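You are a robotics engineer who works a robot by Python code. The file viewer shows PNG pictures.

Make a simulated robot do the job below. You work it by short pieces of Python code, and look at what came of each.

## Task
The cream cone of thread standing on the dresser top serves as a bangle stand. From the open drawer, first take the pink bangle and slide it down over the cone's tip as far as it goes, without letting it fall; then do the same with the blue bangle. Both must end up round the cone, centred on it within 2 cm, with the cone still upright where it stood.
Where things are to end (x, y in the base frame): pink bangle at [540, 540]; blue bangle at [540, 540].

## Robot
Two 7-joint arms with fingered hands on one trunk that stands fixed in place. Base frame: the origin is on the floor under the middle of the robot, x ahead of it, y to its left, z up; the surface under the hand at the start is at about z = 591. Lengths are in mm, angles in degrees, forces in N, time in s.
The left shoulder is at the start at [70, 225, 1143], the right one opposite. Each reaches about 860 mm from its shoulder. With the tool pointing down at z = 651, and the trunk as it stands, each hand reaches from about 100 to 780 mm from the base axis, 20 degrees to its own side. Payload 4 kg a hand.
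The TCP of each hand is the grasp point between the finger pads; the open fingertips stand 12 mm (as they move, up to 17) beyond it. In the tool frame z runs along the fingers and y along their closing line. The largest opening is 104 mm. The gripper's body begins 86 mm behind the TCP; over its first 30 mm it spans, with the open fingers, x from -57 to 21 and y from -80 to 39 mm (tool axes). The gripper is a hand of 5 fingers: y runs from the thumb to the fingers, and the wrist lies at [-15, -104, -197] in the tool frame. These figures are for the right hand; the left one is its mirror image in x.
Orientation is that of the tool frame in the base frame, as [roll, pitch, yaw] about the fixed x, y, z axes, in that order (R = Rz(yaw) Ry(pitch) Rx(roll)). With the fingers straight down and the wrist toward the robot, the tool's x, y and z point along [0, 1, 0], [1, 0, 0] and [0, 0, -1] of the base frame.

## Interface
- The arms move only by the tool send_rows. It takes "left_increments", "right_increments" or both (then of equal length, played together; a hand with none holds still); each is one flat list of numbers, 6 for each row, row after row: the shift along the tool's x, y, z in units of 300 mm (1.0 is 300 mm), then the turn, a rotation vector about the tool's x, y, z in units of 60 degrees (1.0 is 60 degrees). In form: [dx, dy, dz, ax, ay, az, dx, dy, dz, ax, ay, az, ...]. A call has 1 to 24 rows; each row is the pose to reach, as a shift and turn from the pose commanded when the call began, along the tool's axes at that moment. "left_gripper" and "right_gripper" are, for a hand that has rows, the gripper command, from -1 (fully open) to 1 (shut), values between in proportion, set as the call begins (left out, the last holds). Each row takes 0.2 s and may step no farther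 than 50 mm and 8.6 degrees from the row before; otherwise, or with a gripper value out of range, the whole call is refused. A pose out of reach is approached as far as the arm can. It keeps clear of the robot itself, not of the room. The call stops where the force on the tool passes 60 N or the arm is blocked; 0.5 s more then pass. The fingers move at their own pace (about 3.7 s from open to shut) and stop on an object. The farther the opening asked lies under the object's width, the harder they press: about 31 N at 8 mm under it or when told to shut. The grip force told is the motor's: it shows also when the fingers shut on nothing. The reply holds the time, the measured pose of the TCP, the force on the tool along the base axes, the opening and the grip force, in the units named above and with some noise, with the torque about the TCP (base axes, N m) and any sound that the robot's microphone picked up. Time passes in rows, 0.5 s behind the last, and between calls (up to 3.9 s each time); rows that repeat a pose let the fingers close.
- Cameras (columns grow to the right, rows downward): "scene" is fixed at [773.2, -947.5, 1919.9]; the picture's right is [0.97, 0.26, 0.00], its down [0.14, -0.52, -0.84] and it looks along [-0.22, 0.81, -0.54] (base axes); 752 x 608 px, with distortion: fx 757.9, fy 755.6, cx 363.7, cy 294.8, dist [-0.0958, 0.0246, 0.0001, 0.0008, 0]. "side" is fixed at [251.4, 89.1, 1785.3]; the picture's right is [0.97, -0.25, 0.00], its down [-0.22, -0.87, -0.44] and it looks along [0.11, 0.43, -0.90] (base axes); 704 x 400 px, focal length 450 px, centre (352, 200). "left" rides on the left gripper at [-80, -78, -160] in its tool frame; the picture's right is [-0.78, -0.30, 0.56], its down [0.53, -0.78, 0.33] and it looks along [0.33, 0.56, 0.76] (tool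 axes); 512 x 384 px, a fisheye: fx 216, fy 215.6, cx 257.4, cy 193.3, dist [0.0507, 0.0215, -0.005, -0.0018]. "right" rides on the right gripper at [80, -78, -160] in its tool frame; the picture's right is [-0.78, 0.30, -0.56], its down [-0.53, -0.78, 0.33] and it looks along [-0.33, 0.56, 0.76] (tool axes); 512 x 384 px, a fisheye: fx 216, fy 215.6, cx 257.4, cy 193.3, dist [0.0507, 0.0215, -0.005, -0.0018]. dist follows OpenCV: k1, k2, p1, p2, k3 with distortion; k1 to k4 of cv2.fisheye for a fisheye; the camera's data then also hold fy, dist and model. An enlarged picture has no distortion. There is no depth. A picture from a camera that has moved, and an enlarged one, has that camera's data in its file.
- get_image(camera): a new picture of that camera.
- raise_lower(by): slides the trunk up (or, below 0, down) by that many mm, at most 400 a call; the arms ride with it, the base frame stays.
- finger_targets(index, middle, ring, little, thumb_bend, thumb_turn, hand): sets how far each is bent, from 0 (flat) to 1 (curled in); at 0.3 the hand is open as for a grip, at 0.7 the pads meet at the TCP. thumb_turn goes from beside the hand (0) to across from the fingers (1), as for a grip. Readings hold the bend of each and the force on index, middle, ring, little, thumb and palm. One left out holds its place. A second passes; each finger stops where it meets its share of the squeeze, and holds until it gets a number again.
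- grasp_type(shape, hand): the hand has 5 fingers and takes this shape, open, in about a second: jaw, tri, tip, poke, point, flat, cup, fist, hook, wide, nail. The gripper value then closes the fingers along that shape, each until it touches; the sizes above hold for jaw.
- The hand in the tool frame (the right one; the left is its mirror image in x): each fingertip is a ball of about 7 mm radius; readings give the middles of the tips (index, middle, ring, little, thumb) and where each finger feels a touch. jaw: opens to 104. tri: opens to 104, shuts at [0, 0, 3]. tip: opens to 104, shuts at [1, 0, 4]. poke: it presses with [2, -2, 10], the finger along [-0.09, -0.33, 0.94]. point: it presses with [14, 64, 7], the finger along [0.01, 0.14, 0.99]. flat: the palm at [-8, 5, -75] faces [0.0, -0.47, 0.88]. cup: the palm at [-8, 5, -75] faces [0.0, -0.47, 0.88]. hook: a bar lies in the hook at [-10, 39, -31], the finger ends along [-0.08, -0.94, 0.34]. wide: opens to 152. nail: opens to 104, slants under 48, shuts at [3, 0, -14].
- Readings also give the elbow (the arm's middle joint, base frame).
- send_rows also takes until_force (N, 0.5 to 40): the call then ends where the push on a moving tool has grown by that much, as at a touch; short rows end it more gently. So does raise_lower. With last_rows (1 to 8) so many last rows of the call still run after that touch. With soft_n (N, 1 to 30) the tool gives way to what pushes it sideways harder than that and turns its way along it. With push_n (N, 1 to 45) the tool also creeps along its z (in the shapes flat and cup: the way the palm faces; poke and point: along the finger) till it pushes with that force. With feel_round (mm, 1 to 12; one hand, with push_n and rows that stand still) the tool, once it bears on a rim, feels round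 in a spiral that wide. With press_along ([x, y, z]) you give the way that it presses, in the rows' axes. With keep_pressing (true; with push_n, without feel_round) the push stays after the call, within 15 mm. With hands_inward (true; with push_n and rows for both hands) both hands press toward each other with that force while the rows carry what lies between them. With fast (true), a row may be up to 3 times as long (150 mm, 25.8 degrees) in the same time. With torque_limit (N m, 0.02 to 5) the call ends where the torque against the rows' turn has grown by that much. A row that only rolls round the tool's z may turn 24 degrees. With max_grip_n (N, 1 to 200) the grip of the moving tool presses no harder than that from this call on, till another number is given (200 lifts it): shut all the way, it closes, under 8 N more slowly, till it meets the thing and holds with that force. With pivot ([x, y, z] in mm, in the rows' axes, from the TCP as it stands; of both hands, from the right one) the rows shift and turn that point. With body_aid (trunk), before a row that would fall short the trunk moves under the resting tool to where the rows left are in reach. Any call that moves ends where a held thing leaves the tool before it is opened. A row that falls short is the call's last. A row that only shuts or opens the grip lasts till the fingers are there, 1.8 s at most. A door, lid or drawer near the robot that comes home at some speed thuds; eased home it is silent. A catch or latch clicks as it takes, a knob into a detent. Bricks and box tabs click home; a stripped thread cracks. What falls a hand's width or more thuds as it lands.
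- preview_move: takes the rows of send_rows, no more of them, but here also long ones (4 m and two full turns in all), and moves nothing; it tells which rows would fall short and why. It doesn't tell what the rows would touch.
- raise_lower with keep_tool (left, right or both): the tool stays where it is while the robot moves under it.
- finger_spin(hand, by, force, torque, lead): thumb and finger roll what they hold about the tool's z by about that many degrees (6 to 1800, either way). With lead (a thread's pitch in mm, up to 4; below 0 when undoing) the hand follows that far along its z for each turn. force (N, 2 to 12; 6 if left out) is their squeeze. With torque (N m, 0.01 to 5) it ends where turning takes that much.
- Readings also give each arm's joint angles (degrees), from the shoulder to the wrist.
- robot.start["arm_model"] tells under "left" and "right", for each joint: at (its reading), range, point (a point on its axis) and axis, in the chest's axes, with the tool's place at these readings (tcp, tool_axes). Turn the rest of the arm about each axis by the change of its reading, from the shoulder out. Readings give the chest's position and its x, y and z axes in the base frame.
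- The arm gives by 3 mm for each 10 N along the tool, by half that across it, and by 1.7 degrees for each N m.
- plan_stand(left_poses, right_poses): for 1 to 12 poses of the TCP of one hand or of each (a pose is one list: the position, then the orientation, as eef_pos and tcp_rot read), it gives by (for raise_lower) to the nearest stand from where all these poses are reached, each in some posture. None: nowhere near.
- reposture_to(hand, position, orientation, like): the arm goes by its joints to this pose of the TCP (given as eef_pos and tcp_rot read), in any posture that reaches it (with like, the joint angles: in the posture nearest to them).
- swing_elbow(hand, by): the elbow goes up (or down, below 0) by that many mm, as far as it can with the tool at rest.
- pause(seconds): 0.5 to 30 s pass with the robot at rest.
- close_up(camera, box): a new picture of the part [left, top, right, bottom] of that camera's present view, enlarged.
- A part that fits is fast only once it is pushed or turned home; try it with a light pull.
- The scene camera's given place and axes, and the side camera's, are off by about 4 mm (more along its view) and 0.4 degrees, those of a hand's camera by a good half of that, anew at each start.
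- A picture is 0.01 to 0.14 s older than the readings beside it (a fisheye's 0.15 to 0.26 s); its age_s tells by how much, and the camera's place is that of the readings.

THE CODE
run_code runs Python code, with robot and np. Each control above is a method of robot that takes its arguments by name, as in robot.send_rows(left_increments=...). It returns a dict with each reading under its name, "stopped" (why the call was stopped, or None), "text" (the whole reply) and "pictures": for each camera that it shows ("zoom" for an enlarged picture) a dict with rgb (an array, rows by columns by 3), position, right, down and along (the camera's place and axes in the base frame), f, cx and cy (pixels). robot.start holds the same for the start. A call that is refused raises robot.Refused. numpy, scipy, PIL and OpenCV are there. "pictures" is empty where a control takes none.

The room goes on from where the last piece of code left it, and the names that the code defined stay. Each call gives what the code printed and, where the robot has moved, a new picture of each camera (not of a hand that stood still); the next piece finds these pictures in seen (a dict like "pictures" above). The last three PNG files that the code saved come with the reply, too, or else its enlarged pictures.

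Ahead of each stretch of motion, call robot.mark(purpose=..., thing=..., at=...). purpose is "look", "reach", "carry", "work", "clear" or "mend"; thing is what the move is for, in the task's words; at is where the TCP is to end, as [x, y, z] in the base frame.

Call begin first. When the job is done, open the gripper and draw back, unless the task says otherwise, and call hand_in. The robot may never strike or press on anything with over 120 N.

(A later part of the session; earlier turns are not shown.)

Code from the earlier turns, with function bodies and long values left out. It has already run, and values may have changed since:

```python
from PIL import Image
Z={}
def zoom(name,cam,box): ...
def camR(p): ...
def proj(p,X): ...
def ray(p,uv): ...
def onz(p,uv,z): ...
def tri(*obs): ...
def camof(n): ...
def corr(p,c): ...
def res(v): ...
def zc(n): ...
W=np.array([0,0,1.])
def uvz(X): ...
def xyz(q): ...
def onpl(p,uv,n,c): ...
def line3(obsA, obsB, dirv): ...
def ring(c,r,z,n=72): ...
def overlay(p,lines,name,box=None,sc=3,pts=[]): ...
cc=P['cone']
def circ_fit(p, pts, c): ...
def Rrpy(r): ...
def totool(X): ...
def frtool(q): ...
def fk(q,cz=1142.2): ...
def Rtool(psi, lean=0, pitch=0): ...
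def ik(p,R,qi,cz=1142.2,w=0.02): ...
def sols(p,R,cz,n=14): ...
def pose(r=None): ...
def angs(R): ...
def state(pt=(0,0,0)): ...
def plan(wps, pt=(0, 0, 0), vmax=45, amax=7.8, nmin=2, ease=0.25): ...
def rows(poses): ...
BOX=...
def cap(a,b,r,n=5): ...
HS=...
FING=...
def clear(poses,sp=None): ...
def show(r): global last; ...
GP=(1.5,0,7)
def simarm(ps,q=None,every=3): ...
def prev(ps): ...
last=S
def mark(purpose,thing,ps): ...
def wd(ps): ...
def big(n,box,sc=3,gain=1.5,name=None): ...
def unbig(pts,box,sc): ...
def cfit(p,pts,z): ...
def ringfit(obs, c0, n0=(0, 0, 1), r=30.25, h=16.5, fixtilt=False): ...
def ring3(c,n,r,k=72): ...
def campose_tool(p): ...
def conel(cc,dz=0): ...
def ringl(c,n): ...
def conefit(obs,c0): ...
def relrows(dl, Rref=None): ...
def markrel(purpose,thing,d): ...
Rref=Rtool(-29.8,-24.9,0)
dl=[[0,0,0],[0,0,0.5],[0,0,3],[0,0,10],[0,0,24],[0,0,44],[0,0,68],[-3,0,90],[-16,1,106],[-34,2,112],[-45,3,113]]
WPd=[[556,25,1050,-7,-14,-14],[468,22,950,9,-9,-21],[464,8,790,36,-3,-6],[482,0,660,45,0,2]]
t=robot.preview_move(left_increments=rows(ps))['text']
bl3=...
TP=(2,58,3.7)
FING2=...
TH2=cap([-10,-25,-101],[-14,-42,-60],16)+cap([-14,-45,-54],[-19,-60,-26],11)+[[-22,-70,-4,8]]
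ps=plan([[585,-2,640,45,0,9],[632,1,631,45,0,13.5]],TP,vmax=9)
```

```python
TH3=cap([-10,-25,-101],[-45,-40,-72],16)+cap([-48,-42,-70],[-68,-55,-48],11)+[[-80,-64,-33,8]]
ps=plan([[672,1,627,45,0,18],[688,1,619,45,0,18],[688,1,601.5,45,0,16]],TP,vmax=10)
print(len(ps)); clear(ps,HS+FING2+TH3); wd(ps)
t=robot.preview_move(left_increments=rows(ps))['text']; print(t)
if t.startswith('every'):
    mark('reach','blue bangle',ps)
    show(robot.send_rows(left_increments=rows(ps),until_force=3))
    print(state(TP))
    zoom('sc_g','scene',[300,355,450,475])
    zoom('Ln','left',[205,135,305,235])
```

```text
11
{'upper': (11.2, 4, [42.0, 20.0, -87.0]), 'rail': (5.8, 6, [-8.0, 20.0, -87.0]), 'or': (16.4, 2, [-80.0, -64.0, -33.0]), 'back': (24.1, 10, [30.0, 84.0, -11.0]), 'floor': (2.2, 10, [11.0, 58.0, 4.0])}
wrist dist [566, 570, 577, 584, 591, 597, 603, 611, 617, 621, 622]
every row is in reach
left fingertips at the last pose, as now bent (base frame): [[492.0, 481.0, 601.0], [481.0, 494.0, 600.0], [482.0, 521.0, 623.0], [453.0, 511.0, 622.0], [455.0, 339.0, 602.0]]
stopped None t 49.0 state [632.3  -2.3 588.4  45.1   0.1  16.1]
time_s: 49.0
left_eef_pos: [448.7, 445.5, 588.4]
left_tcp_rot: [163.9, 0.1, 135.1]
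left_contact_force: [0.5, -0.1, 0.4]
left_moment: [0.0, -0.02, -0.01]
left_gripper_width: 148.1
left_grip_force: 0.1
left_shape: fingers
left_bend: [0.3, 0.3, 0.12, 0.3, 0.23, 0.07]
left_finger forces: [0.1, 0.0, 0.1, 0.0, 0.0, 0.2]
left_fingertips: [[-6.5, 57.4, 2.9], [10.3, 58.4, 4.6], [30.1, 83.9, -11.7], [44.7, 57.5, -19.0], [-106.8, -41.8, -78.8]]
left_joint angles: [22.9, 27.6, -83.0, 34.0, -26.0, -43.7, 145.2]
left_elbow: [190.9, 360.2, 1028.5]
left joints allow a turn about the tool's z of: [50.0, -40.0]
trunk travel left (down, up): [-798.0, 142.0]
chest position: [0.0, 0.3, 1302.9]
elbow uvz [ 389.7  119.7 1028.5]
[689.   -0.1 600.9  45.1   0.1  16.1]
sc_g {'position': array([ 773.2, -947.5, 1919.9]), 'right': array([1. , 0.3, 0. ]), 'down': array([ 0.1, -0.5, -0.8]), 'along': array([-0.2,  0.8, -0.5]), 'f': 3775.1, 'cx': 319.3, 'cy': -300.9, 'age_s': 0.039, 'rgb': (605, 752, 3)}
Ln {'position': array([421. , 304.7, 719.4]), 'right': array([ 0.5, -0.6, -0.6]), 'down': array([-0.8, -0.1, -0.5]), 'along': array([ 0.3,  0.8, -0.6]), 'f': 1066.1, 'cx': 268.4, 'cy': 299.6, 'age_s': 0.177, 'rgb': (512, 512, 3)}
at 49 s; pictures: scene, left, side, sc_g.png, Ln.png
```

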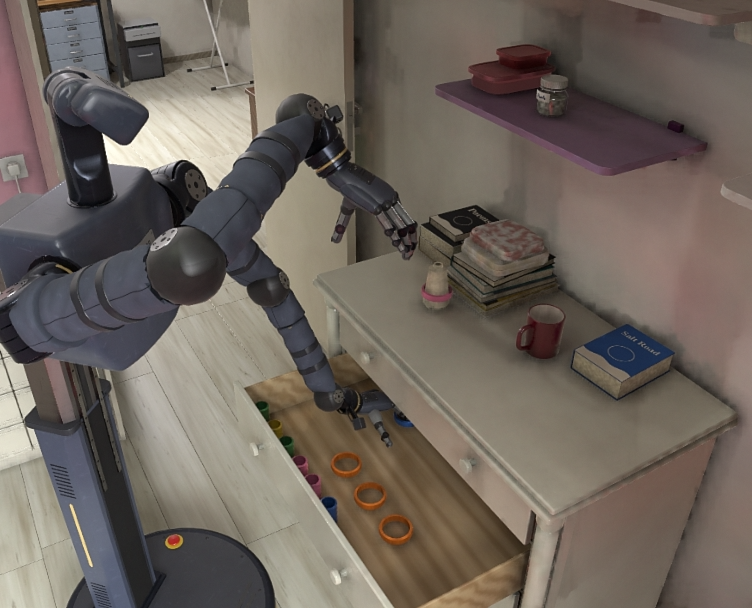

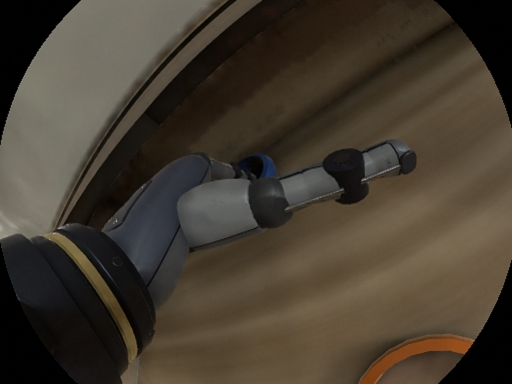

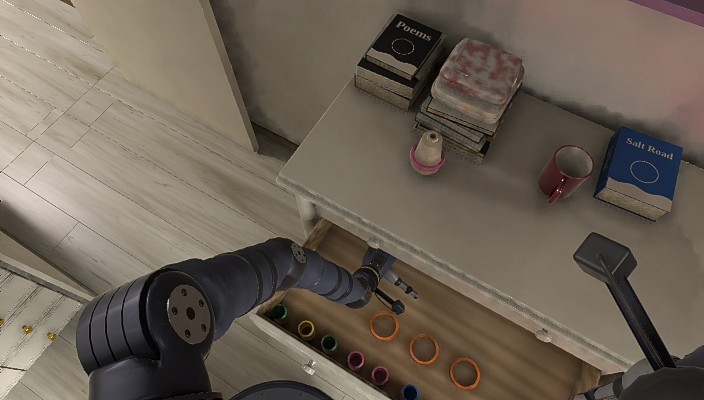

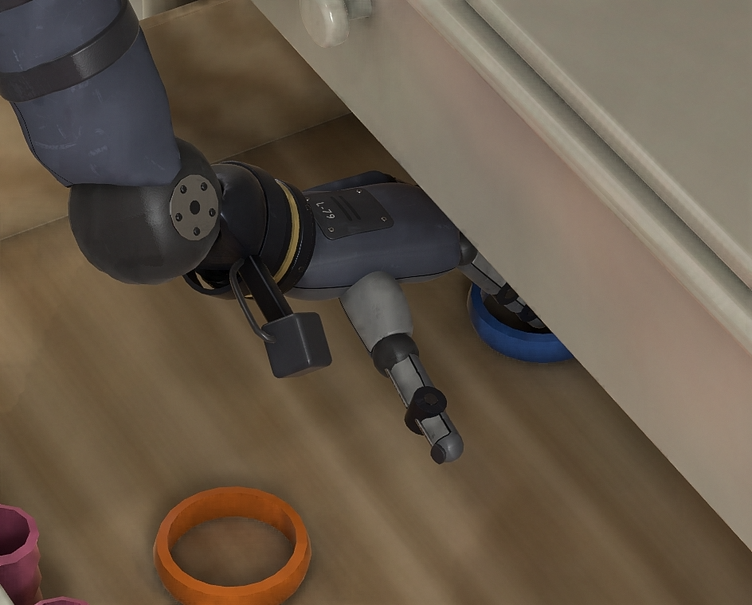

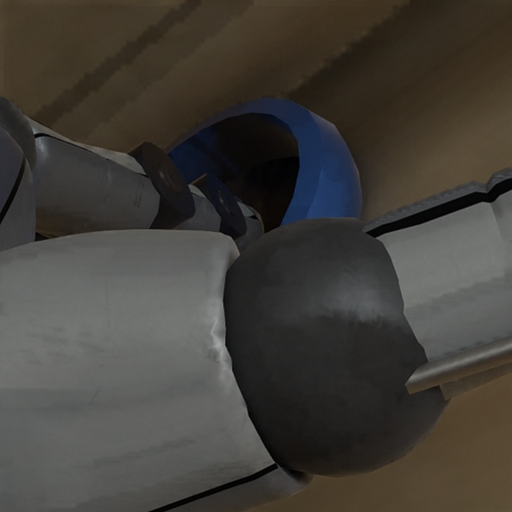

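```python
TH4=cap([-10,-25,-101],[-55,-30,-90],16)+cap([-60,-32,-88],[-90,-38,-82],11)+[[-107,-42,-79,8]]
ps=plan([[660,1,602,45,0,11],[600,4,602,45,0,5],[503,12,602,45,0,-2]],TP,vmax=15,ease=0.3)
print(len(ps)); clear(ps,HS+FING2+TH4); wd(ps)
t=robot.preview_move(left_increments=rows(ps))['text']; print(t)
if t.startswith('every'):
    mark('work','blue bangle',ps)
    show(robot.send_rows(left_increments=rows(ps)))
    print(state(TP))
    zoom('sc_g','scene',[280,375,405,475])
    zoom('sd_g','side',[300,255,440,335])
```

```text
18
{'front': (21.0, 17, [15.0, -74.0, -157.0]), 'front in': (30.9, 17, [15.0, -55.0, -132.0]), 'upper': (28.5, 3, [-8.0, 6.0, -94.0]), 'rail': (22.8, 3, [-8.0, 20.0, -87.0]), 'cups': (30.7, 17, [-107.0, -42.0, -79.0]), 'or': (30.7, 14, [-7.0, 54.0, -13.0]), 'back': (24.3, 0, [30.0, 84.0, -11.0]), 'floor': (1.7, 0, [11.0, 58.0, 4.0])}
wrist dist [622, 618, 613, 605, 597, 587, 579, 571, 563, 555, 548, 541, 534, 529, 525, 523, 521, 520]
every row is in reach
left fingertips at the last pose, as now bent (base frame): [[352.0, 358.0, 603.0], [341.0, 371.0, 602.0], [346.0, 402.0, 617.0], [317.0, 393.0, 625.0], [356.0, 219.0, 688.0]]
stopped None t 52.9 state [443.9  10.2 608.1  45.3   0.4  -2. ]
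time_s: 52.9
left_eef_pos: [306.7, 321.1, 608.1]
left_tcp_rot: [-178.0, 0.4, 135.3]
left_contact_force: [0.4, 1.1, -0.1]
left_moment: [0.0, -0.02, 0.01]
left_gripper_width: 151.8
left_grip_force: 0.1
left_shape: fingers
left_bend: [0.3, 0.3, 0.12, 0.3, 0.19, 0.01]
left_finger forces: [0.0, 0.0, 0.1, 0.0, 0.1, 0.1]
left_fingertips: [[-6.5, 57.4, 2.9], [10.3, 58.4, 4.6], [30.1, 83.9, -11.7], [44.7, 57.5, -19.0], [-107.8, -39.1, -85.7]]
left_joint angles: [14.2, 42.1, -84.5, 78.6, -10.9, -60.4, 134.8]
left_elbow: [133.3, 428.9, 1055.6]
left joints allow a turn about the tool's z of: [70.0, -160.0]
trunk travel left (down, up): [-798.0, 142.0]
chest position: [0.1, 0.3, 1303.2]
elbow uvz [ 397.5  209.  1055.6]
[501.7  12.4 602.4  45.3   0.4  -2. ]
sc_g {'position': array([ 773.2, -947.5, 1919.9]), 'right': array([1. , 0.3, 0. ]), 'down': array([ 0.1, -0.5, -0.8]), 'along': array([-0.2,  0.8, -0.5]), 'f': 4524.4, 'cx': 503.8, 'cy': -480.7, 'age_s': 0.024, 'rgb': (605, 752, 3)}
sd_g {'position': array([ 251.4,   89.1, 1785.3]), 'right': array([ 1. , -0.2,  0. ]), 'down': array([-0.2, -0.9, -0.4]), 'along': array([ 0.1,  0.4, -0.9]), 'f': 2247.5, 'cx': 262.0, 'cy': -275.0, 'age_s': 0.022, 'rgb': (400, 704, 3)}
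at 53 s; pictures: scene, left, side, sc_g.png, sd_g.png
```

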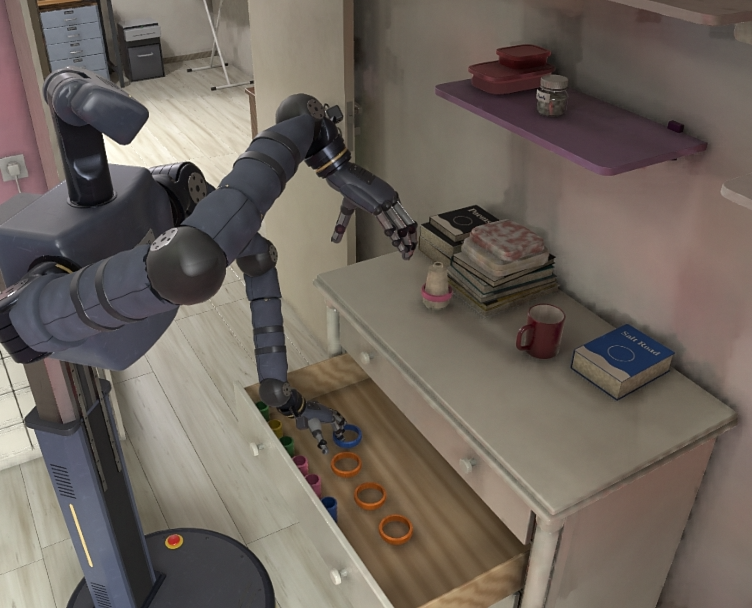

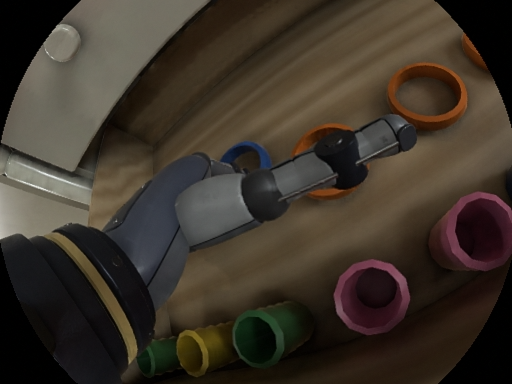

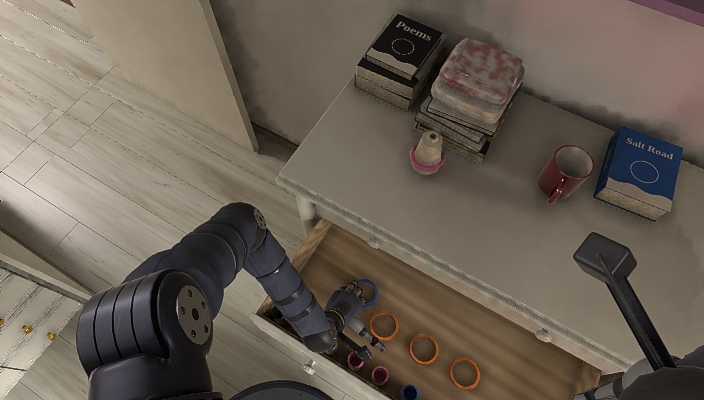

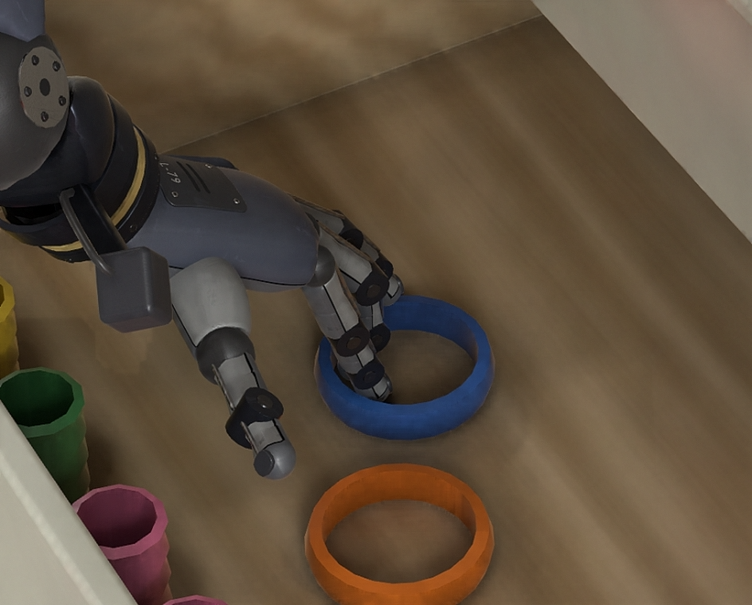

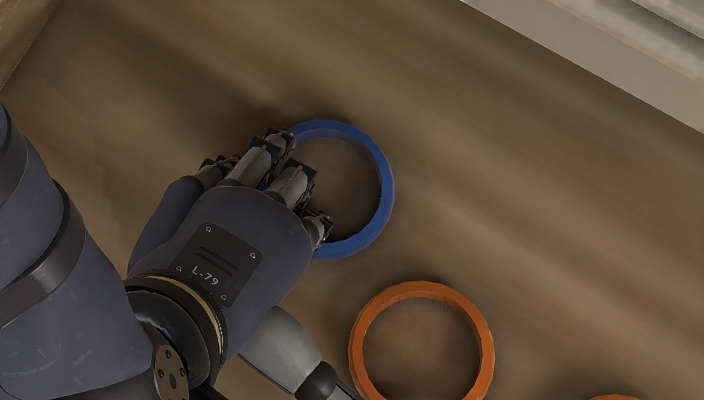

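```python
bt=[(333,352),(337,372),(355,392),(380,403),(405,405),(432,401),(457,387),(472,368),(474,346),(463,325),(440,309),(412,302)]
print(cfit(zc('sc_g'),bt,612.6))
bs=[(300,133),(325,127),(350,132),(371,150),(381,175),(380,200),(368,222),(348,238),(326,243)]
print(cfit(zc('sd_g'),bs,612.6))
c,n,e=ringfit([(zc('sc_g'),bt,0),(zc('sd_g'),bs,0)],xyz([520,12,612]),fixtilt=True); B=uvz(c)+[1,2.5,0]; print(uvz(c),e)
s=state(GP); print(s)
ps=plan([[s[0]+9,s[1],s[2]+8,45,0,-2],[s[0]+20,s[1],s[2]+28,45,-3,-1],[B[0]-20,B[1],639,45,-17,0],[B[0],B[1],638,45,-25,0]],GP,vmax=14,amax=5)
print(len(ps)); clear(ps,HS+FING2+TH4)
t=robot.preview_move(left_increments=rows(ps))['text']; print(t)
if t.startswith('every') and abs(B[0]-520)<8 and abs(B[1]-12)<10:
    mark('reach','blue bangle',ps)
    show(robot.send_rows(left_increments=rows(ps)))
    show(robot.grasp_type(shape='jaw',hand='left'))
    zoom('sc_g','scene',[280,375,405,475])
    zoom('Lo','left',[225,165,345,300])
```

```text
(array([521.4,   9.1, 612.6]), np.float64(29.98), np.float64(0.5))
(array([523.1,  10.4, 612.6]), np.float64(30.7), np.float64(0.38))
[522.9  10.6 610.9] 0.7546605062860242
[443.7  11.6 601.1  45.3   0.4  -2. ]
10
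{'front': (22.7, 0, [15.0, -74.0, -157.0]), 'front in': (32.6, 0, [15.0, -55.0, -132.0]), 'upper': (22.6, 9, [29.0, 62.0, -54.0]), 'rail': (28.5, 9, [29.0, 62.0, -54.0]), 'cups': (33.6, 0, [-107.0, -42.0, -79.0]), 'or': (32.8, 0, [-7.0, 54.0, -13.0]), 'floor': (4.6, 0, [11.0, 58.0, 4.0])}
every row is in reach
left fingertips at the last pose, as now bent (base frame): [[409.0, 414.0, 638.0], [399.0, 426.0, 644.0], [410.0, 451.0, 667.0], [384.0, 439.0, 679.0], [432.0, 254.0, 675.0]]
stopped None t 55.2 state [524.3   7.8 643.3  44.9 -25.2  -0. ]
time_s: 55.2
left_eef_pos: [365.2, 376.3, 643.3]
left_tcp_rot: [-180.0, -25.2, 134.9]
left_contact_force: [-0.6, 0.0, -0.2]
left_moment: [0.02, 0.03, 0.01]
left_gripper_width: 151.8
left_grip_force: 0.0
left_shape: fingers
left_bend: [0.3, 0.3, 0.12, 0.3, 0.18, 0.01]
left_finger forces: [0.1, 0.0, 0.0, 0.0, 0.0, 0.0]
left_fingertips: [[-6.5, 57.4, 2.9], [10.3, 58.4, 4.6], [30.1, 83.9, -11.7], [44.7, 57.5, -19.0], [-107.8, -39.1, -85.7]]
left_joint angles: [27.0, 36.4, -85.0, 69.8, 9.1, -76.7, 105.2]
left_elbow: [195.9, 407.1, 1060.6]
left joints allow a turn about the tool's z of: [80.0, -60.0]
trunk travel left (down, up): [-798.0, 142.0]
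chest position: [0.3, 0.3, 1304.5]
elbow uvz [ 426.4  149.3 1060.6]
stopped None t 56.1 state [524.2   8.1 643.1  44.8 -25.1  -0.1]
time_s: 56.1
left_eef_pos: [364.9, 376.4, 643.1]
left_tcp_rot: [-179.9, -25.1, 134.8]
left_contact_force: [0.3, 0.9, -0.2]
left_moment: [-0.01, 0.04, 0.01]
left_gripper_width: 99.0
left_grip_force: 0.0
left_shape: jaw
left_bend: [0.3, 0.3, 0.3, 0.31, 0.3, 0.94]
left_finger forces: [0.0, 0.0, 0.0, 0.0, 0.0, 0.0]
left_fingertips: [[-6.5, 57.4, 2.9], [10.3, 58.4, 4.6], [27.7, 59.8, -0.1], [44.7, 57.5, -19.0], [-6.2, -60.1, 2.5]]
left_joint angles: [26.9, 36.5, -85.0, 69.8, 9.0, -76.7, 105.3]
left_elbow: [195.9, 407.1, 1060.6]
trunk travel left (down, up): [-798.0, 142.0]
chest position: [0.4, 0.3, 1304.5]
elbow uvz [ 426.4  149.3 1060.6]
sc_g {'position': array([ 773.2, -947.5, 1919.9]), 'right': array([1. , 0.3, 0. ]), 'down': array([ 0.1, -0.5, -0.8]), 'along': array([-0.2,  0.8, -0.5]), 'f': 4524.4, 'cx': 503.8, 'cy': -480.7, 'age_s': 0.035, 'rgb': (605, 752, 3)}
Lo {'position': array([408.9, 222.8, 754.8]), 'right': array([ 0.1, -0.5, -0.8]), 'down': array([-1. , -0.1, -0.1]), 'along': array([-0. ,  0.8, -0.5]), 'f': 734.0, 'cx': 147.2, 'cy': 101.5, 'age_s': 0.172, 'rgb': (512, 512, 3)}
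at 56 s; pictures: scene, left, side, sc_g.png, Lo.png
```

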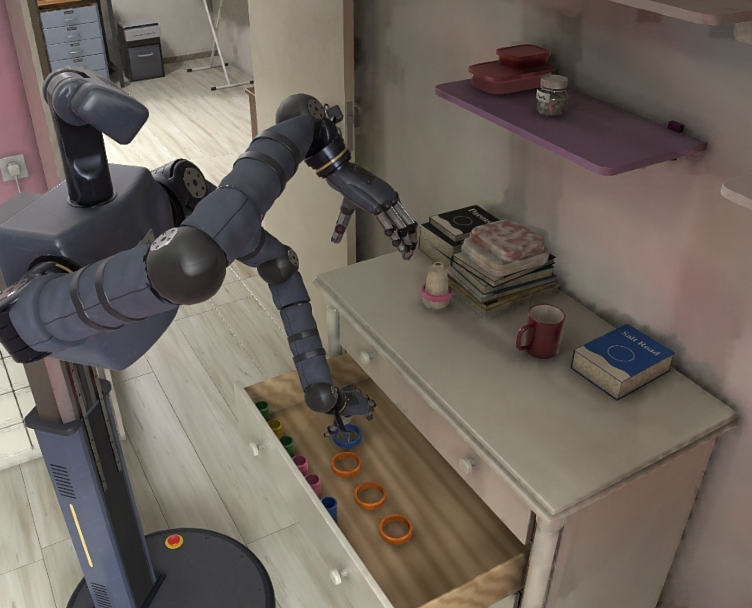

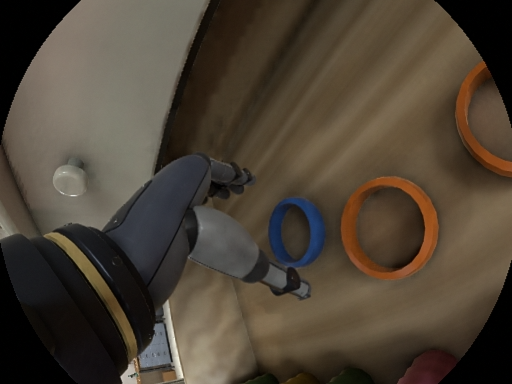

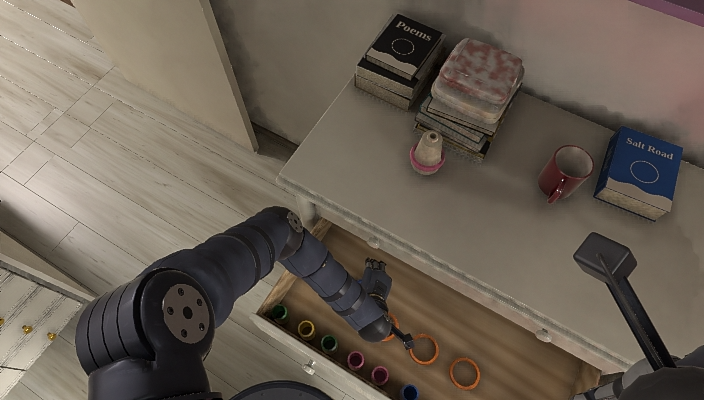

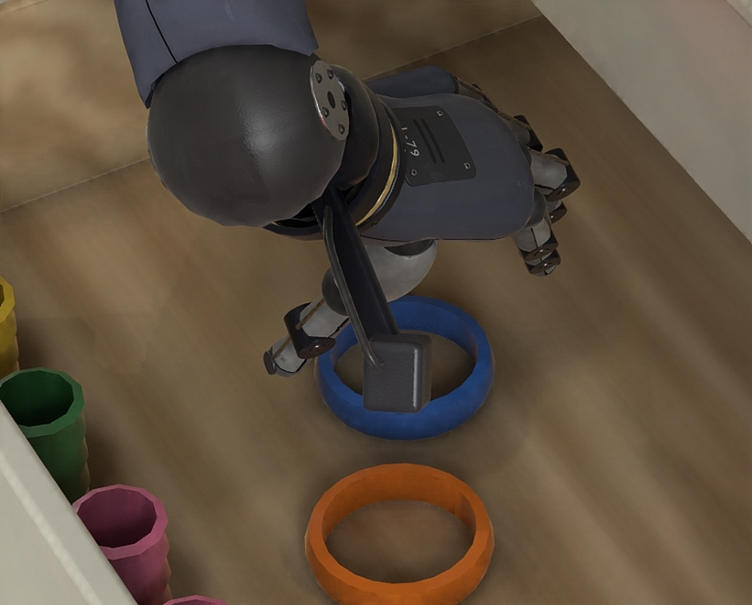

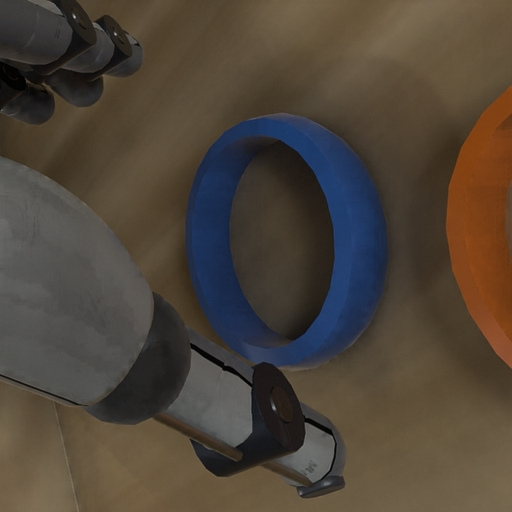

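```python
b4=[(262,136),(281,140),(301,155),(318,180),(330,212),(335,248),(332,283),(321,313),(304,334),(284,345),(260,347),(236,335),(214,305),(198,265),(193,228),(198,194),(210,167),(226,148),(243,138)]
for z in(607,608,609): print(cfit(Z['Lo'],b4,z))
Bh=cfit(Z['Lo'],b4,608)[0]; Bc=(Bh+B)/2; print(Bc)
ps=plan([[Bc[0],Bc[1],620,45,-25,0],[Bc[0],Bc[1],601.5,45,-25,0]],GP,vmax=5.5)
print(len(ps)); clear(ps)
if np.linalg.norm((Bh-B)[:2])<5:
    mark('reach','blue bangle',ps)
    show(robot.send_rows(left_increments=rows(ps),left_gripper=-0.75,until_force=3))
    zoom('Ld2','left',[215,165,325,300])
    zoom('sc_g','scene',[280,375,405,475])
```

```text
(array([526.3,  14.1, 607. ]), np.float64(30.46), np.float64(0.34))
(array([525.7,  13.1, 608. ]), np.float64(30.26), np.float64(0.33))
(array([525.2,  12.1, 609. ]), np.float64(30.05), np.float64(0.33))
[524.8  13.1 609.4]
9
{'upper': (32.5, 0, [29.0, 48.0, -57.0]), 'rail': (38.5, 0, [29.0, 54.0, -48.0]), 'or': (27.3, 8, [-3.0, -52.0, -21.0]), 'floor': (3.0, 8, [-6.0, 58.0, 3.0])}
stopped None t 58.5 state [526.6   8.4 607.1  44.9 -25.1  -0. ]
time_s: 58.5
left_eef_pos: [366.4, 378.3, 607.1]
left_tcp_rot: [180.0, -25.1, 134.9]
left_contact_force: [0.2, 0.4, -0.7]
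left_moment: [0.02, -0.01, -0.04]
left_gripper_width: 89.7
left_grip_force: 0.1
left_shape: jaw
left_bend: [0.35, 0.35, 0.35, 0.36, 0.36, 0.98]
left_finger forces: [0.0, 0.0, 0.0, 0.0, 0.0, 0.1]
left_fingertips: [[-6.7, 52.6, 3.9], [11.1, 52.6, 4.4], [28.1, 52.7, 0.5], [43.8, 52.2, -16.7], [0.1, -53.2, 2.6]]
left_joint angles: [25.5, 30.7, -84.7, 57.6, 7.7, -70.1, 105.6]
left_elbow: [198.7, 375.5, 1038.1]
left joints allow a turn about the tool's z of: [80.0, -40.0]
trunk travel left (down, up): [-798.0, 142.0]
chest position: [0.3, 0.3, 1304.5]
elbow uvz [ 406.   125.  1038.1]
Ld2 {'position': array([409. , 225. , 718.1]), 'right': array([ 0.1, -0.5, -0.8]), 'down': array([-1. , -0.1, -0.1]), 'along': array([-0. ,  0.8, -0.5]), 'f': 749.6, 'cx': 206.0, 'cy': 101.6, 'age_s': 0.19, 'rgb': (512, 512, 3)}
sc_g {'position': array([ 773.2, -947.5, 1919.9]), 'right': array([1. , 0.3, 0. ]), 'down': array([ 0.1, -0.5, -0.8]), 'along': array([-0.2,  0.8, -0.5]), 'f': 4524.4, 'cx': 503.8, 'cy': -480.7, 'age_s': 0.052, 'rgb': (605, 752, 3)}
at 58 s; pictures: scene, left, side, Ld2.png, sc_g.png
```

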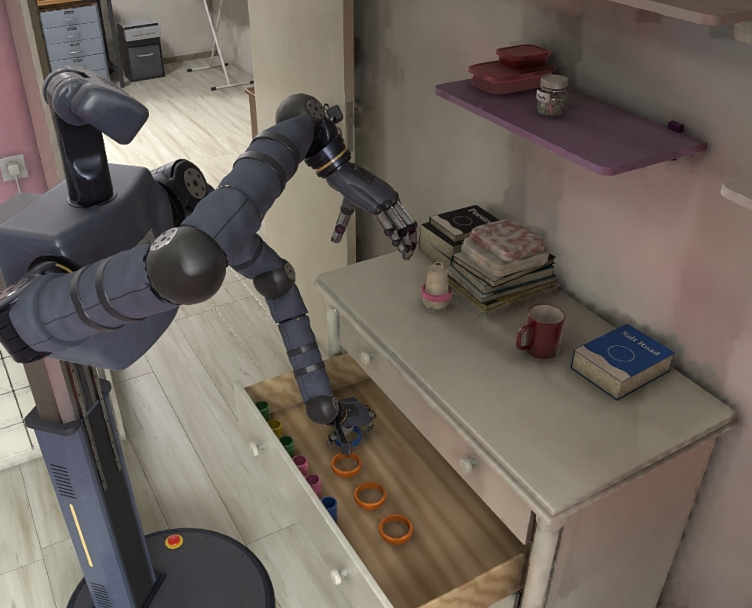

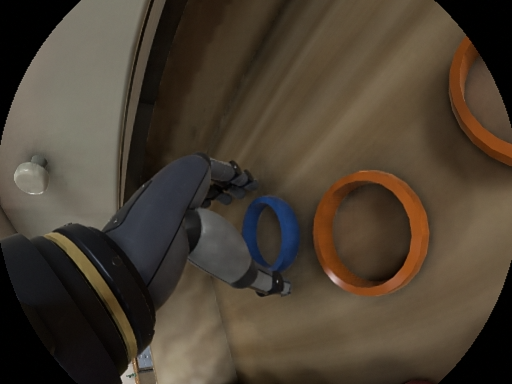

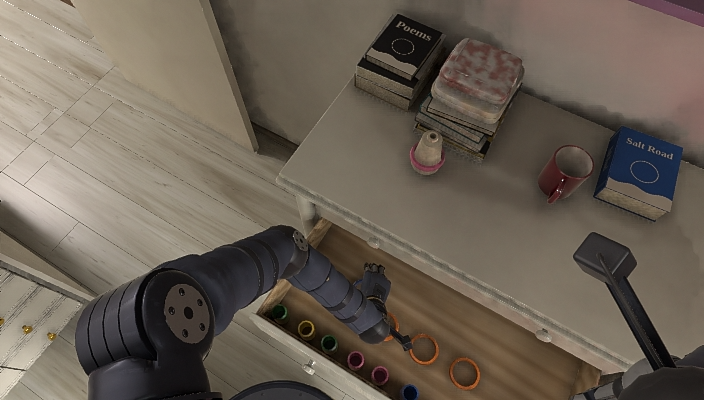

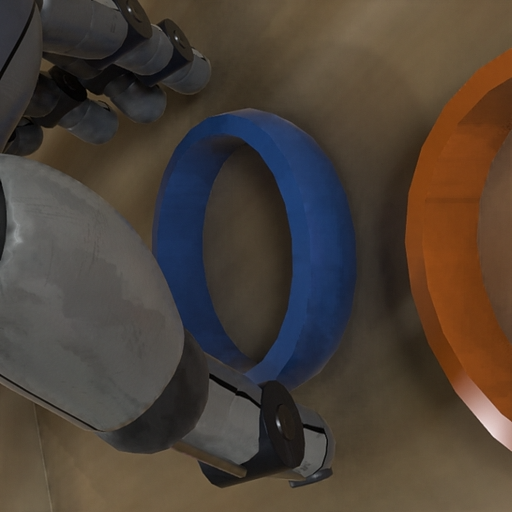

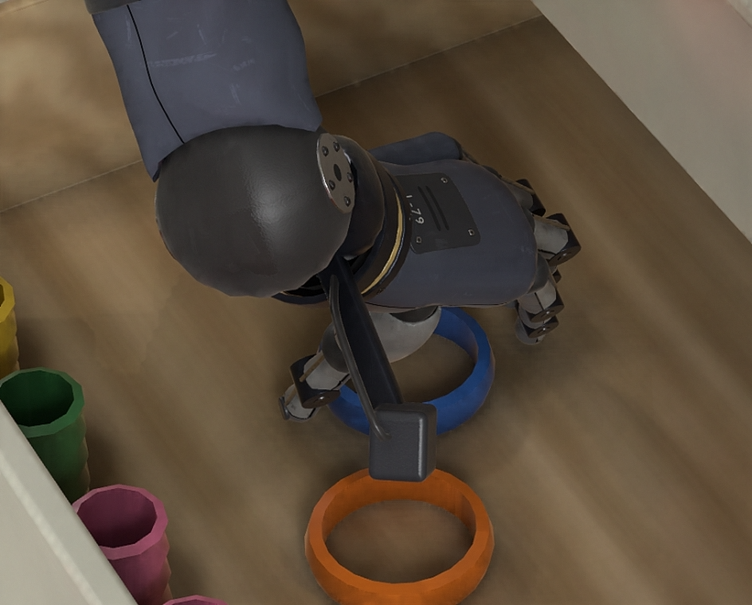

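```python
markrel('reach','blue bangle',[0,0,0])
show(robot.finger_targets(hand='left',index=0.52,middle=0.52,thumb_bend=0.52))
ff=last['left_finger forces']
if ff[0]>0.5 and ff[1]>0.8 and ff[4]>2:
    s=state(GP)
    ps=plan([[s[0]-1,s[1],s[2]+12,45,-25,0],[s[0]-8,s[1],s[2]+30,45,-25,0]],GP,vmax=9)
    mark('carry','blue bangle',ps)
    show(robot.send_rows(left_increments=rows(ps)))
zoom('Lg3','left',[230,170,310,290])
zoom('sc_g','scene',[280,370,405,470])
```

```text
stopped None t 59.8 state [526.9   8.3 607.3  45.1 -25.2   0.1]
time_s: 59.8
left_eef_pos: [366.7, 378.5, 607.3]
left_tcp_rot: [179.9, -25.2, 135.1]
left_contact_force: [0.3, 0.7, -0.2]
left_mean force: [-0.1, 0.12, 0.2]
left_moment: [0.04, 0.0, 0.03]
left_gripper_width: 60.7
left_grip_force: 4.5
left_shape: fingers
left_bend: [0.45, 0.45, 0.35, 0.36, 0.45, 0.98]
left_finger forces: [3.2, 1.8, 0.0, 0.0, 4.3, 0.0]
left_fingertips: [[-7.6, 37.9, 5.8], [10.2, 39.1, 4.1], [28.1, 52.7, 0.5], [43.8, 52.2, -16.7], [-2.8, -37.8, 3.6]]
left_touch: [[-7.3, 35.0, 8.1], [11.0, 34.1, 4.5], -, -, [-4.5, -31.8, 3.2]]
left_joint angles: [25.5, 30.7, -84.7, 57.6, 7.6, -70.1, 105.6]
left_elbow: [199.5, 376.5, 1040.7]
trunk travel left (down, up): [-798.0, 142.0]
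chest position: [0.3, 0.2, 1304.5]
elbow uvz [ 407.3  125.2 1040.7]
stopped None t 61.1 state [518.5  10.6 638.7  44.8 -25.2  -0.1]
time_s: 61.1
left_eef_pos: [359.1, 374.1, 638.7]
left_tcp_rot: [-179.9, -25.2, 134.8]
left_contact_force: [-0.8, -0.2, 0.3]
left_moment: [-0.01, 0.01, -0.01]
left_gripper_width: 60.7
left_grip_force: 4.8
left_shape: fingers
left_bend: [0.46, 0.45, 0.35, 0.36, 0.44, 0.98]
left_finger forces: [2.5, 1.8, 0.0, 0.0, 4.4, 0.0]
left_fingertips: [[-7.6, 37.9, 5.8], [10.2, 39.1, 4.1], [28.1, 52.7, 0.5], [43.8, 52.2, -16.7], [-2.8, -37.8, 3.6]]
left_touch: [[-5.9, 32.1, 5.7], [12.3, 33.7, 6.4], -, -, [-2.9, -32.0, 3.1]]
left_joint angles: [26.6, 36.0, -85.6, 69.4, 8.7, -76.6, 106.3]
left_elbow: [198.5, 403.8, 1054.9]
left joints allow a turn about the tool's z of: [80.0, -60.0]
trunk travel left (down, up): [-798.0, 142.0]
chest position: [-0.9, 0.4, 1304.0]
elbow uvz [ 425.9  145.2 1054.9]
Lg3 {'position': array([403.9, 219.4, 749.7]), 'right': array([ 0.1, -0.5, -0.8]), 'down': array([-1. , -0.1, -0.1]), 'along': array([-0.1,  0.8, -0.5]), 'f': 860.9, 'cx': 201.0, 'cy': 95.0, 'age_s': 0.174, 'rgb': (512, 512, 3)}
sc_g {'position': array([ 773.2, -947.5, 1919.9]), 'right': array([1. , 0.3, 0. ]), 'down': array([ 0.1, -0.5, -0.8]), 'along': array([-0.2,  0.8, -0.5]), 'f': 4528.3, 'cx': 503.9, 'cy': -451.2, 'age_s': 0.036, 'rgb': (605, 752, 3)}
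at 61 s; pictures: scene, left, side, Lg3.png, sc_g.png
```

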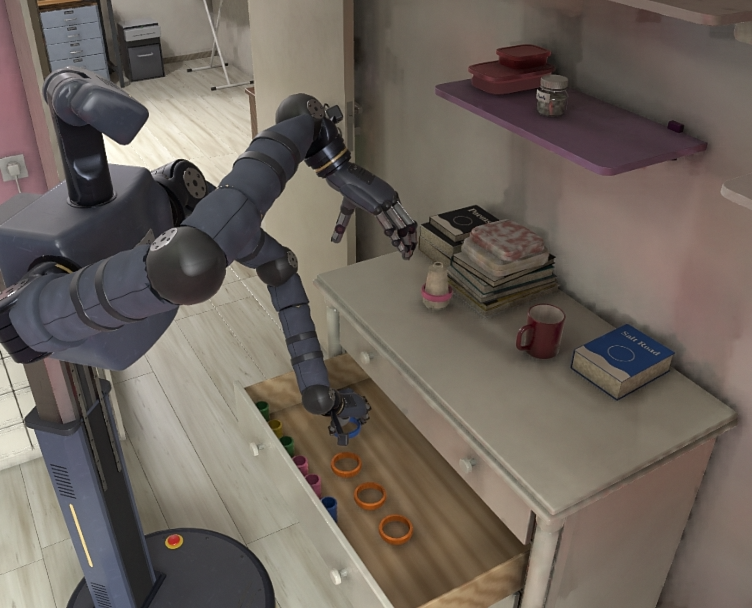

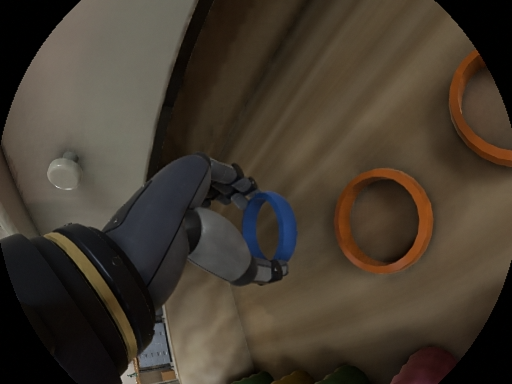

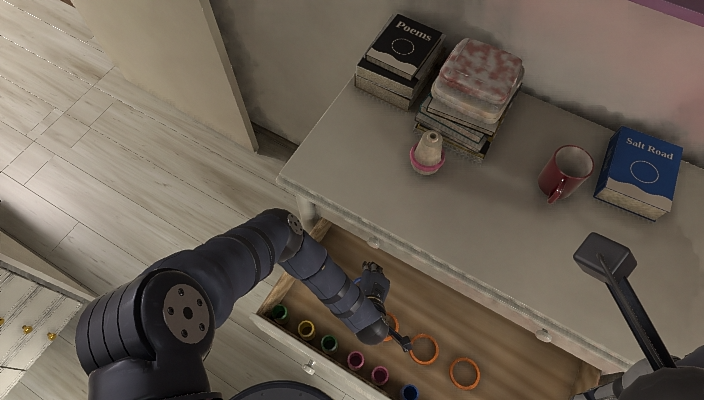

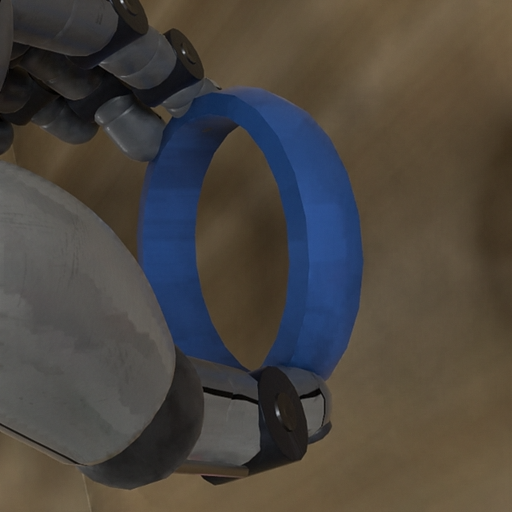

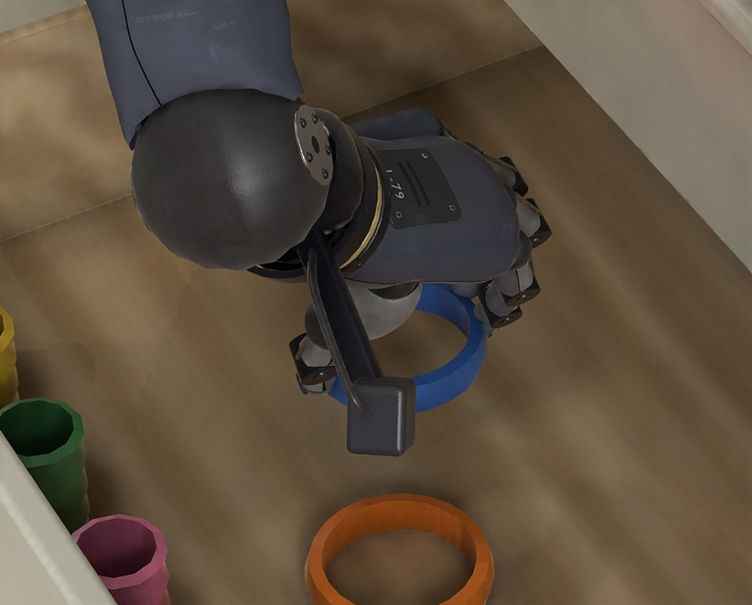

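```python
RP=(-1.4,1.4,5.6)
WPc=[[478,18,715,42,-23,-3],[466,25,800,33,-20,-9],[474,30,950,9,-13,-21],[552,25,1050,-7,-16,-14],[680,10,1070,-24,-23,-3],[764,2,1054,-30,-25,0]]
ps=plan(WPc,RP,vmax=39); print(len(ps)); clear(ps); wd(ps)
t=robot.preview_move(left_increments=rows(ps))['text']; print(t)
if t.startswith('every'):
    mark('carry','blue bangle',ps)
    show(robot.send_rows(left_increments=rows(ps)))
    zoom('Lj2','left',[225,165,375,305])
    zoom('sc_c','scene',[375,215,500,315])
    zoom('sd_c','side',[365,105,505,185])
    ct=xyz([763.3,2.4,state(RP)[2]+7.5]); n=W
    overlay(zc('sc_c'),ringl(ct,n)+conel(cc),'o1',[260,170,500,400],sc=4)
    overlay(zc('sd_c'),ringl(ct,n)+conel(cc),'o2',[230,90,470,240],sc=4)
    Image.fromarray(Z['Lj2']['rgb']).save('o3.png')
```

```text
24
{'upper': (37.5, 2, [10.0, 64.0, -42.0]), 'mold': (19.3, 9, [29.0, 61.0, -22.0]), 'top': (31.5, 10, [29.0, 61.0, -22.0]), 'knob': (31.0, 5, [10.0, 64.0, -42.0]), 'books': (13.3, 23, [43.0, 56.0, -20.0]), 'floor': (36.9, 0, [-6.0, 58.0, 3.0])}
wrist dist [546, 537, 521, 498, 468, 431, 391, 355, 325, 302, 286, 272, 266, 271, 284, 305, 329, 358, 388, 415, 437, 452, 461, 464]
every row is in reach
left fingertips at the last pose, as now bent (base frame): [[567.0, 518.0, 1051.0], [576.0, 531.0, 1059.0], [595.0, 536.0, 1070.0], [597.0, 542.0, 1092.0], [503.0, 559.0, 1053.0]]
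stopped None t 66.2 state [ 764.7    4.3 1057.   -30.1  -25.     0.2]
time_s: 66.2
left_eef_pos: [537.7, 543.8, 1057.0]
left_tcp_rot: [179.8, -25.0, 60.0]
left_contact_force: [-0.9, 0.5, 0.3]
left_moment: [0.01, -0.01, 0.0]
left_gripper_width: 60.7
left_grip_force: 4.4
left_shape: fingers
left_bend: [0.46, 0.45, 0.35, 0.36, 0.44, 0.98]
left_finger forces: [2.5, 1.8, 0.1, 0.0, 4.2, 0.0]
left_fingertips: [[-6.9, 37.2, 4.8], [10.2, 39.1, 4.1], [28.1, 52.7, 0.5], [43.8, 52.2, -16.7], [-2.8, -37.8, 3.6]]
left_touch: [[-5.9, 30.7, 5.8], [11.0, 33.6, 4.7], -, -, [-2.8, -31.8, 2.1]]
left_joint angles: [51.6, 86.7, -60.1, 94.4, 80.2, -38.4, -27.4]
left_elbow: [107.7, 555.3, 1287.9]
left joints allow a turn about the tool's z of: [150.0, -180.0]
trunk travel left (down, up): [-798.0, 142.0]
chest position: [-1.0, 0.7, 1304.1]
elbow uvz [ 468.8  316.5 1287.9]
Lj2 {'position': array([ 398.3,  461.2, 1169.3]), 'right': array([-0.5, -0.3, -0.8]), 'down': array([-0.4,  0.9, -0.1]), 'along': array([ 0.8,  0.3, -0.5]), 'f': 632.7, 'cx': 103.0, 'cy': 106.9, 'age_s': 0.192, 'rgb': (512, 512, 3)}
sc_c {'position': array([ 773.2, -947.5, 1919.9]), 'right': array([1. , 0.3, 0. ]), 'down': array([ 0.1, -0.5, -0.8]), 'along': array([-0.2,  0.8, -0.5]), 'f': 4540.7, 'cx': -67.9, 'cy': 482.5, 'age_s': 0.021, 'rgb': (605, 752, 3)}
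sd_c {'position': array([ 251.4,   89.1, 1785.3]), 'right': array([ 1. , -0.2,  0. ]), 'down': array([-0.2, -0.9, -0.4]), 'along': array([ 0.1,  0.4, -0.9]), 'f': 2247.5, 'cx': -63.0, 'cy': 475.0, 'age_s': 0.053, 'rgb': (400, 704, 3)}
at 66 s; pictures: scene, left, side, o1.png, o2.png, o3.png
```

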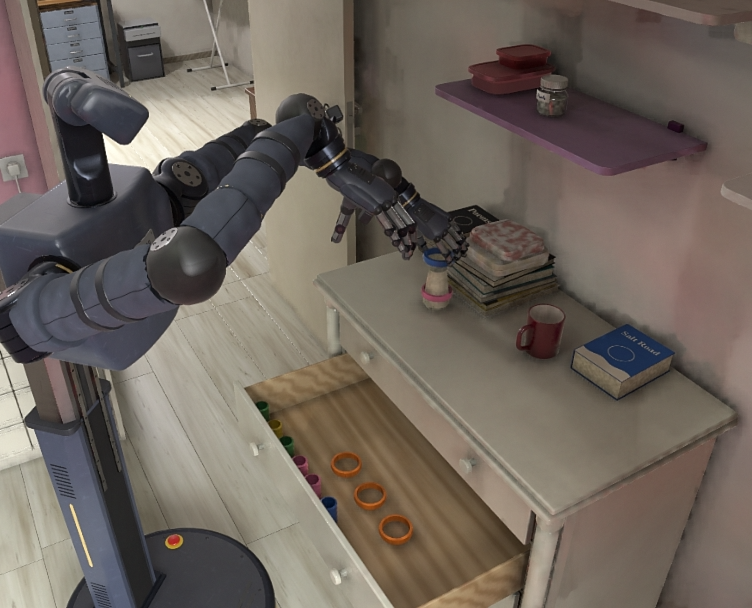

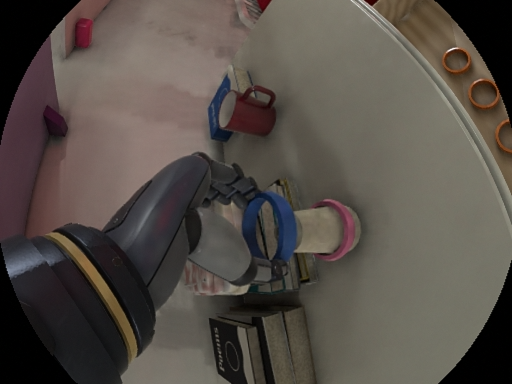

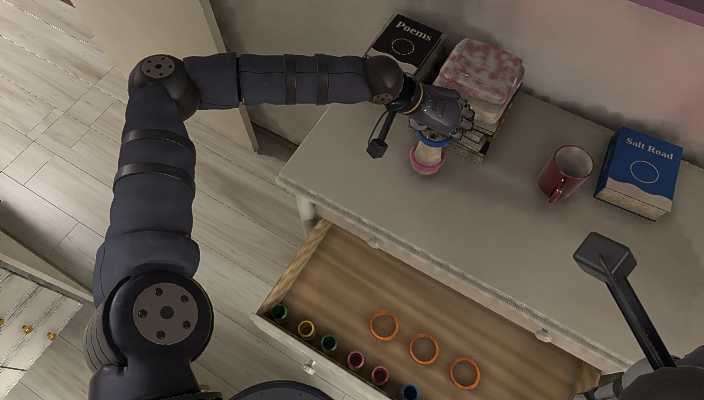

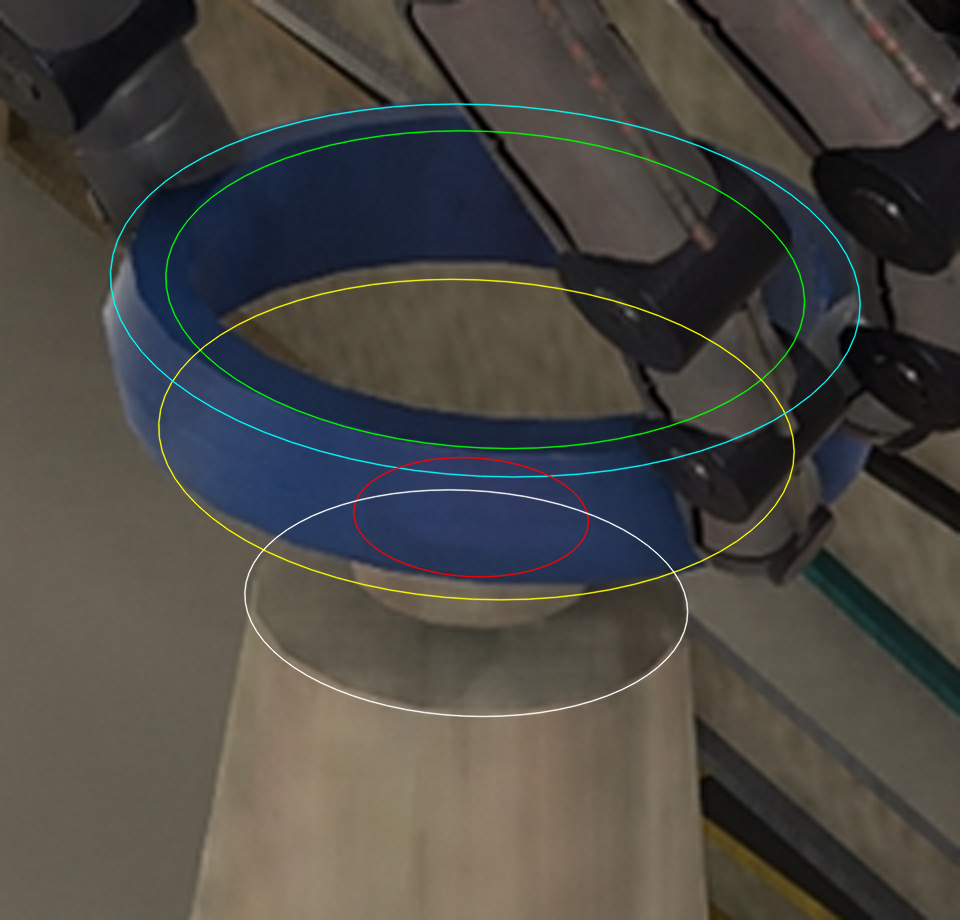

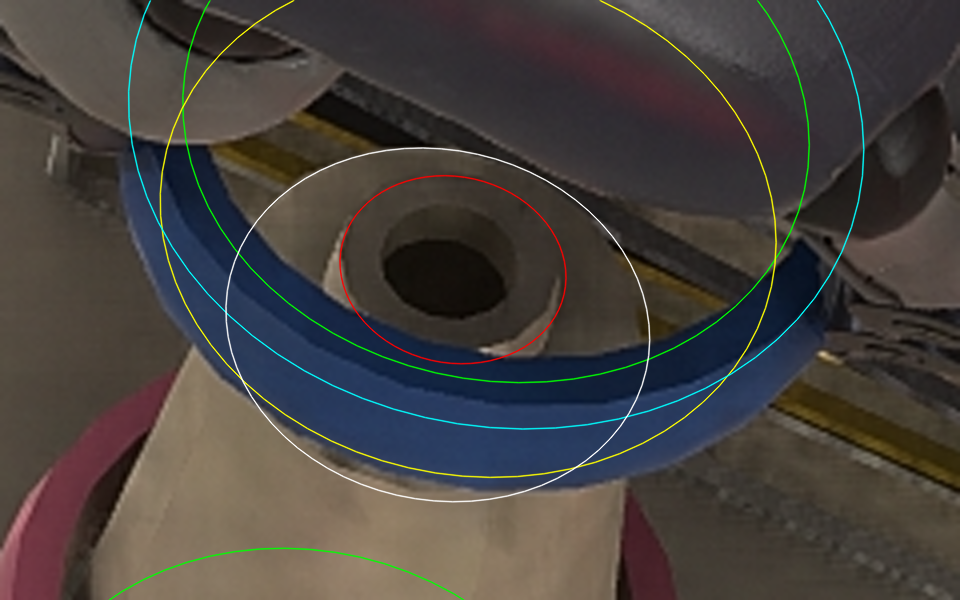

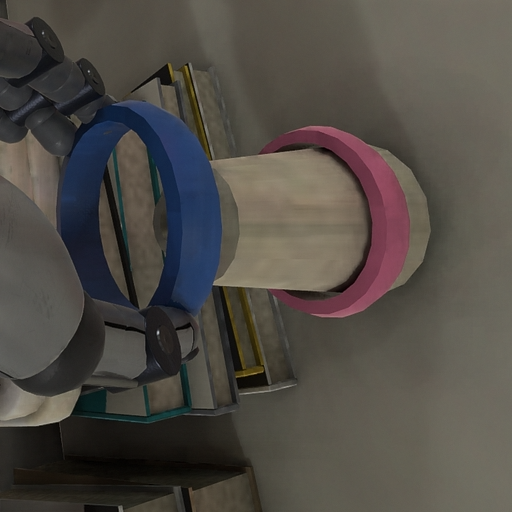

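```python
sc_top=unbig([(186,268),(196,228),(232,190),(290,155),(370,132),(455,122),(205,312),(255,352),(330,388),(420,411),(520,419),(620,414)],[260,170],4)
sc_bot=unbig([(245,305),(305,280),(380,265),(460,261),(545,266)],[260,170],4)
sd_top=unbig([(210,152),(240,220),(305,290),(385,333),(472,355),(562,357),(650,340),(730,303),(787,252)],[230,90],4)
c,n,e=ringfit([(zc('sc_c'),sc_top,0),(zc('sc_c'),sc_bot,1),(zc('sd_c'),sd_top,0)],ct); print('fixed',uvz(c),np.round(uvz(n),3).tolist(),e)
c2=onz(zc('sd_c'),unbig([(449,261)],[230,90],4)[0],1033.6); c1=onz(zc('sd_c'),unbig([(451,270)],[230,90],4)[0],1033.6)
cnew=cc+c2-c1; print('cone now',uvz(cnew),cnew)
off=uvz(cnew-c); print(off)
overlay(zc('sc_c'),ringl(np.r_[cnew[:2],965],W),'o1',[260,390,490,590],sc=4)
```

```text
fixed [ 764.7    1.5 1061.3] [0.006, 0.016, 1.0] 0.7460800779587184
cone now [ 764.1    3.1 1033.6] [ 538.2  542.5 1033.6]
[ -0.6   1.6 -27.7]
at 66 s; pictures: o1.png
```

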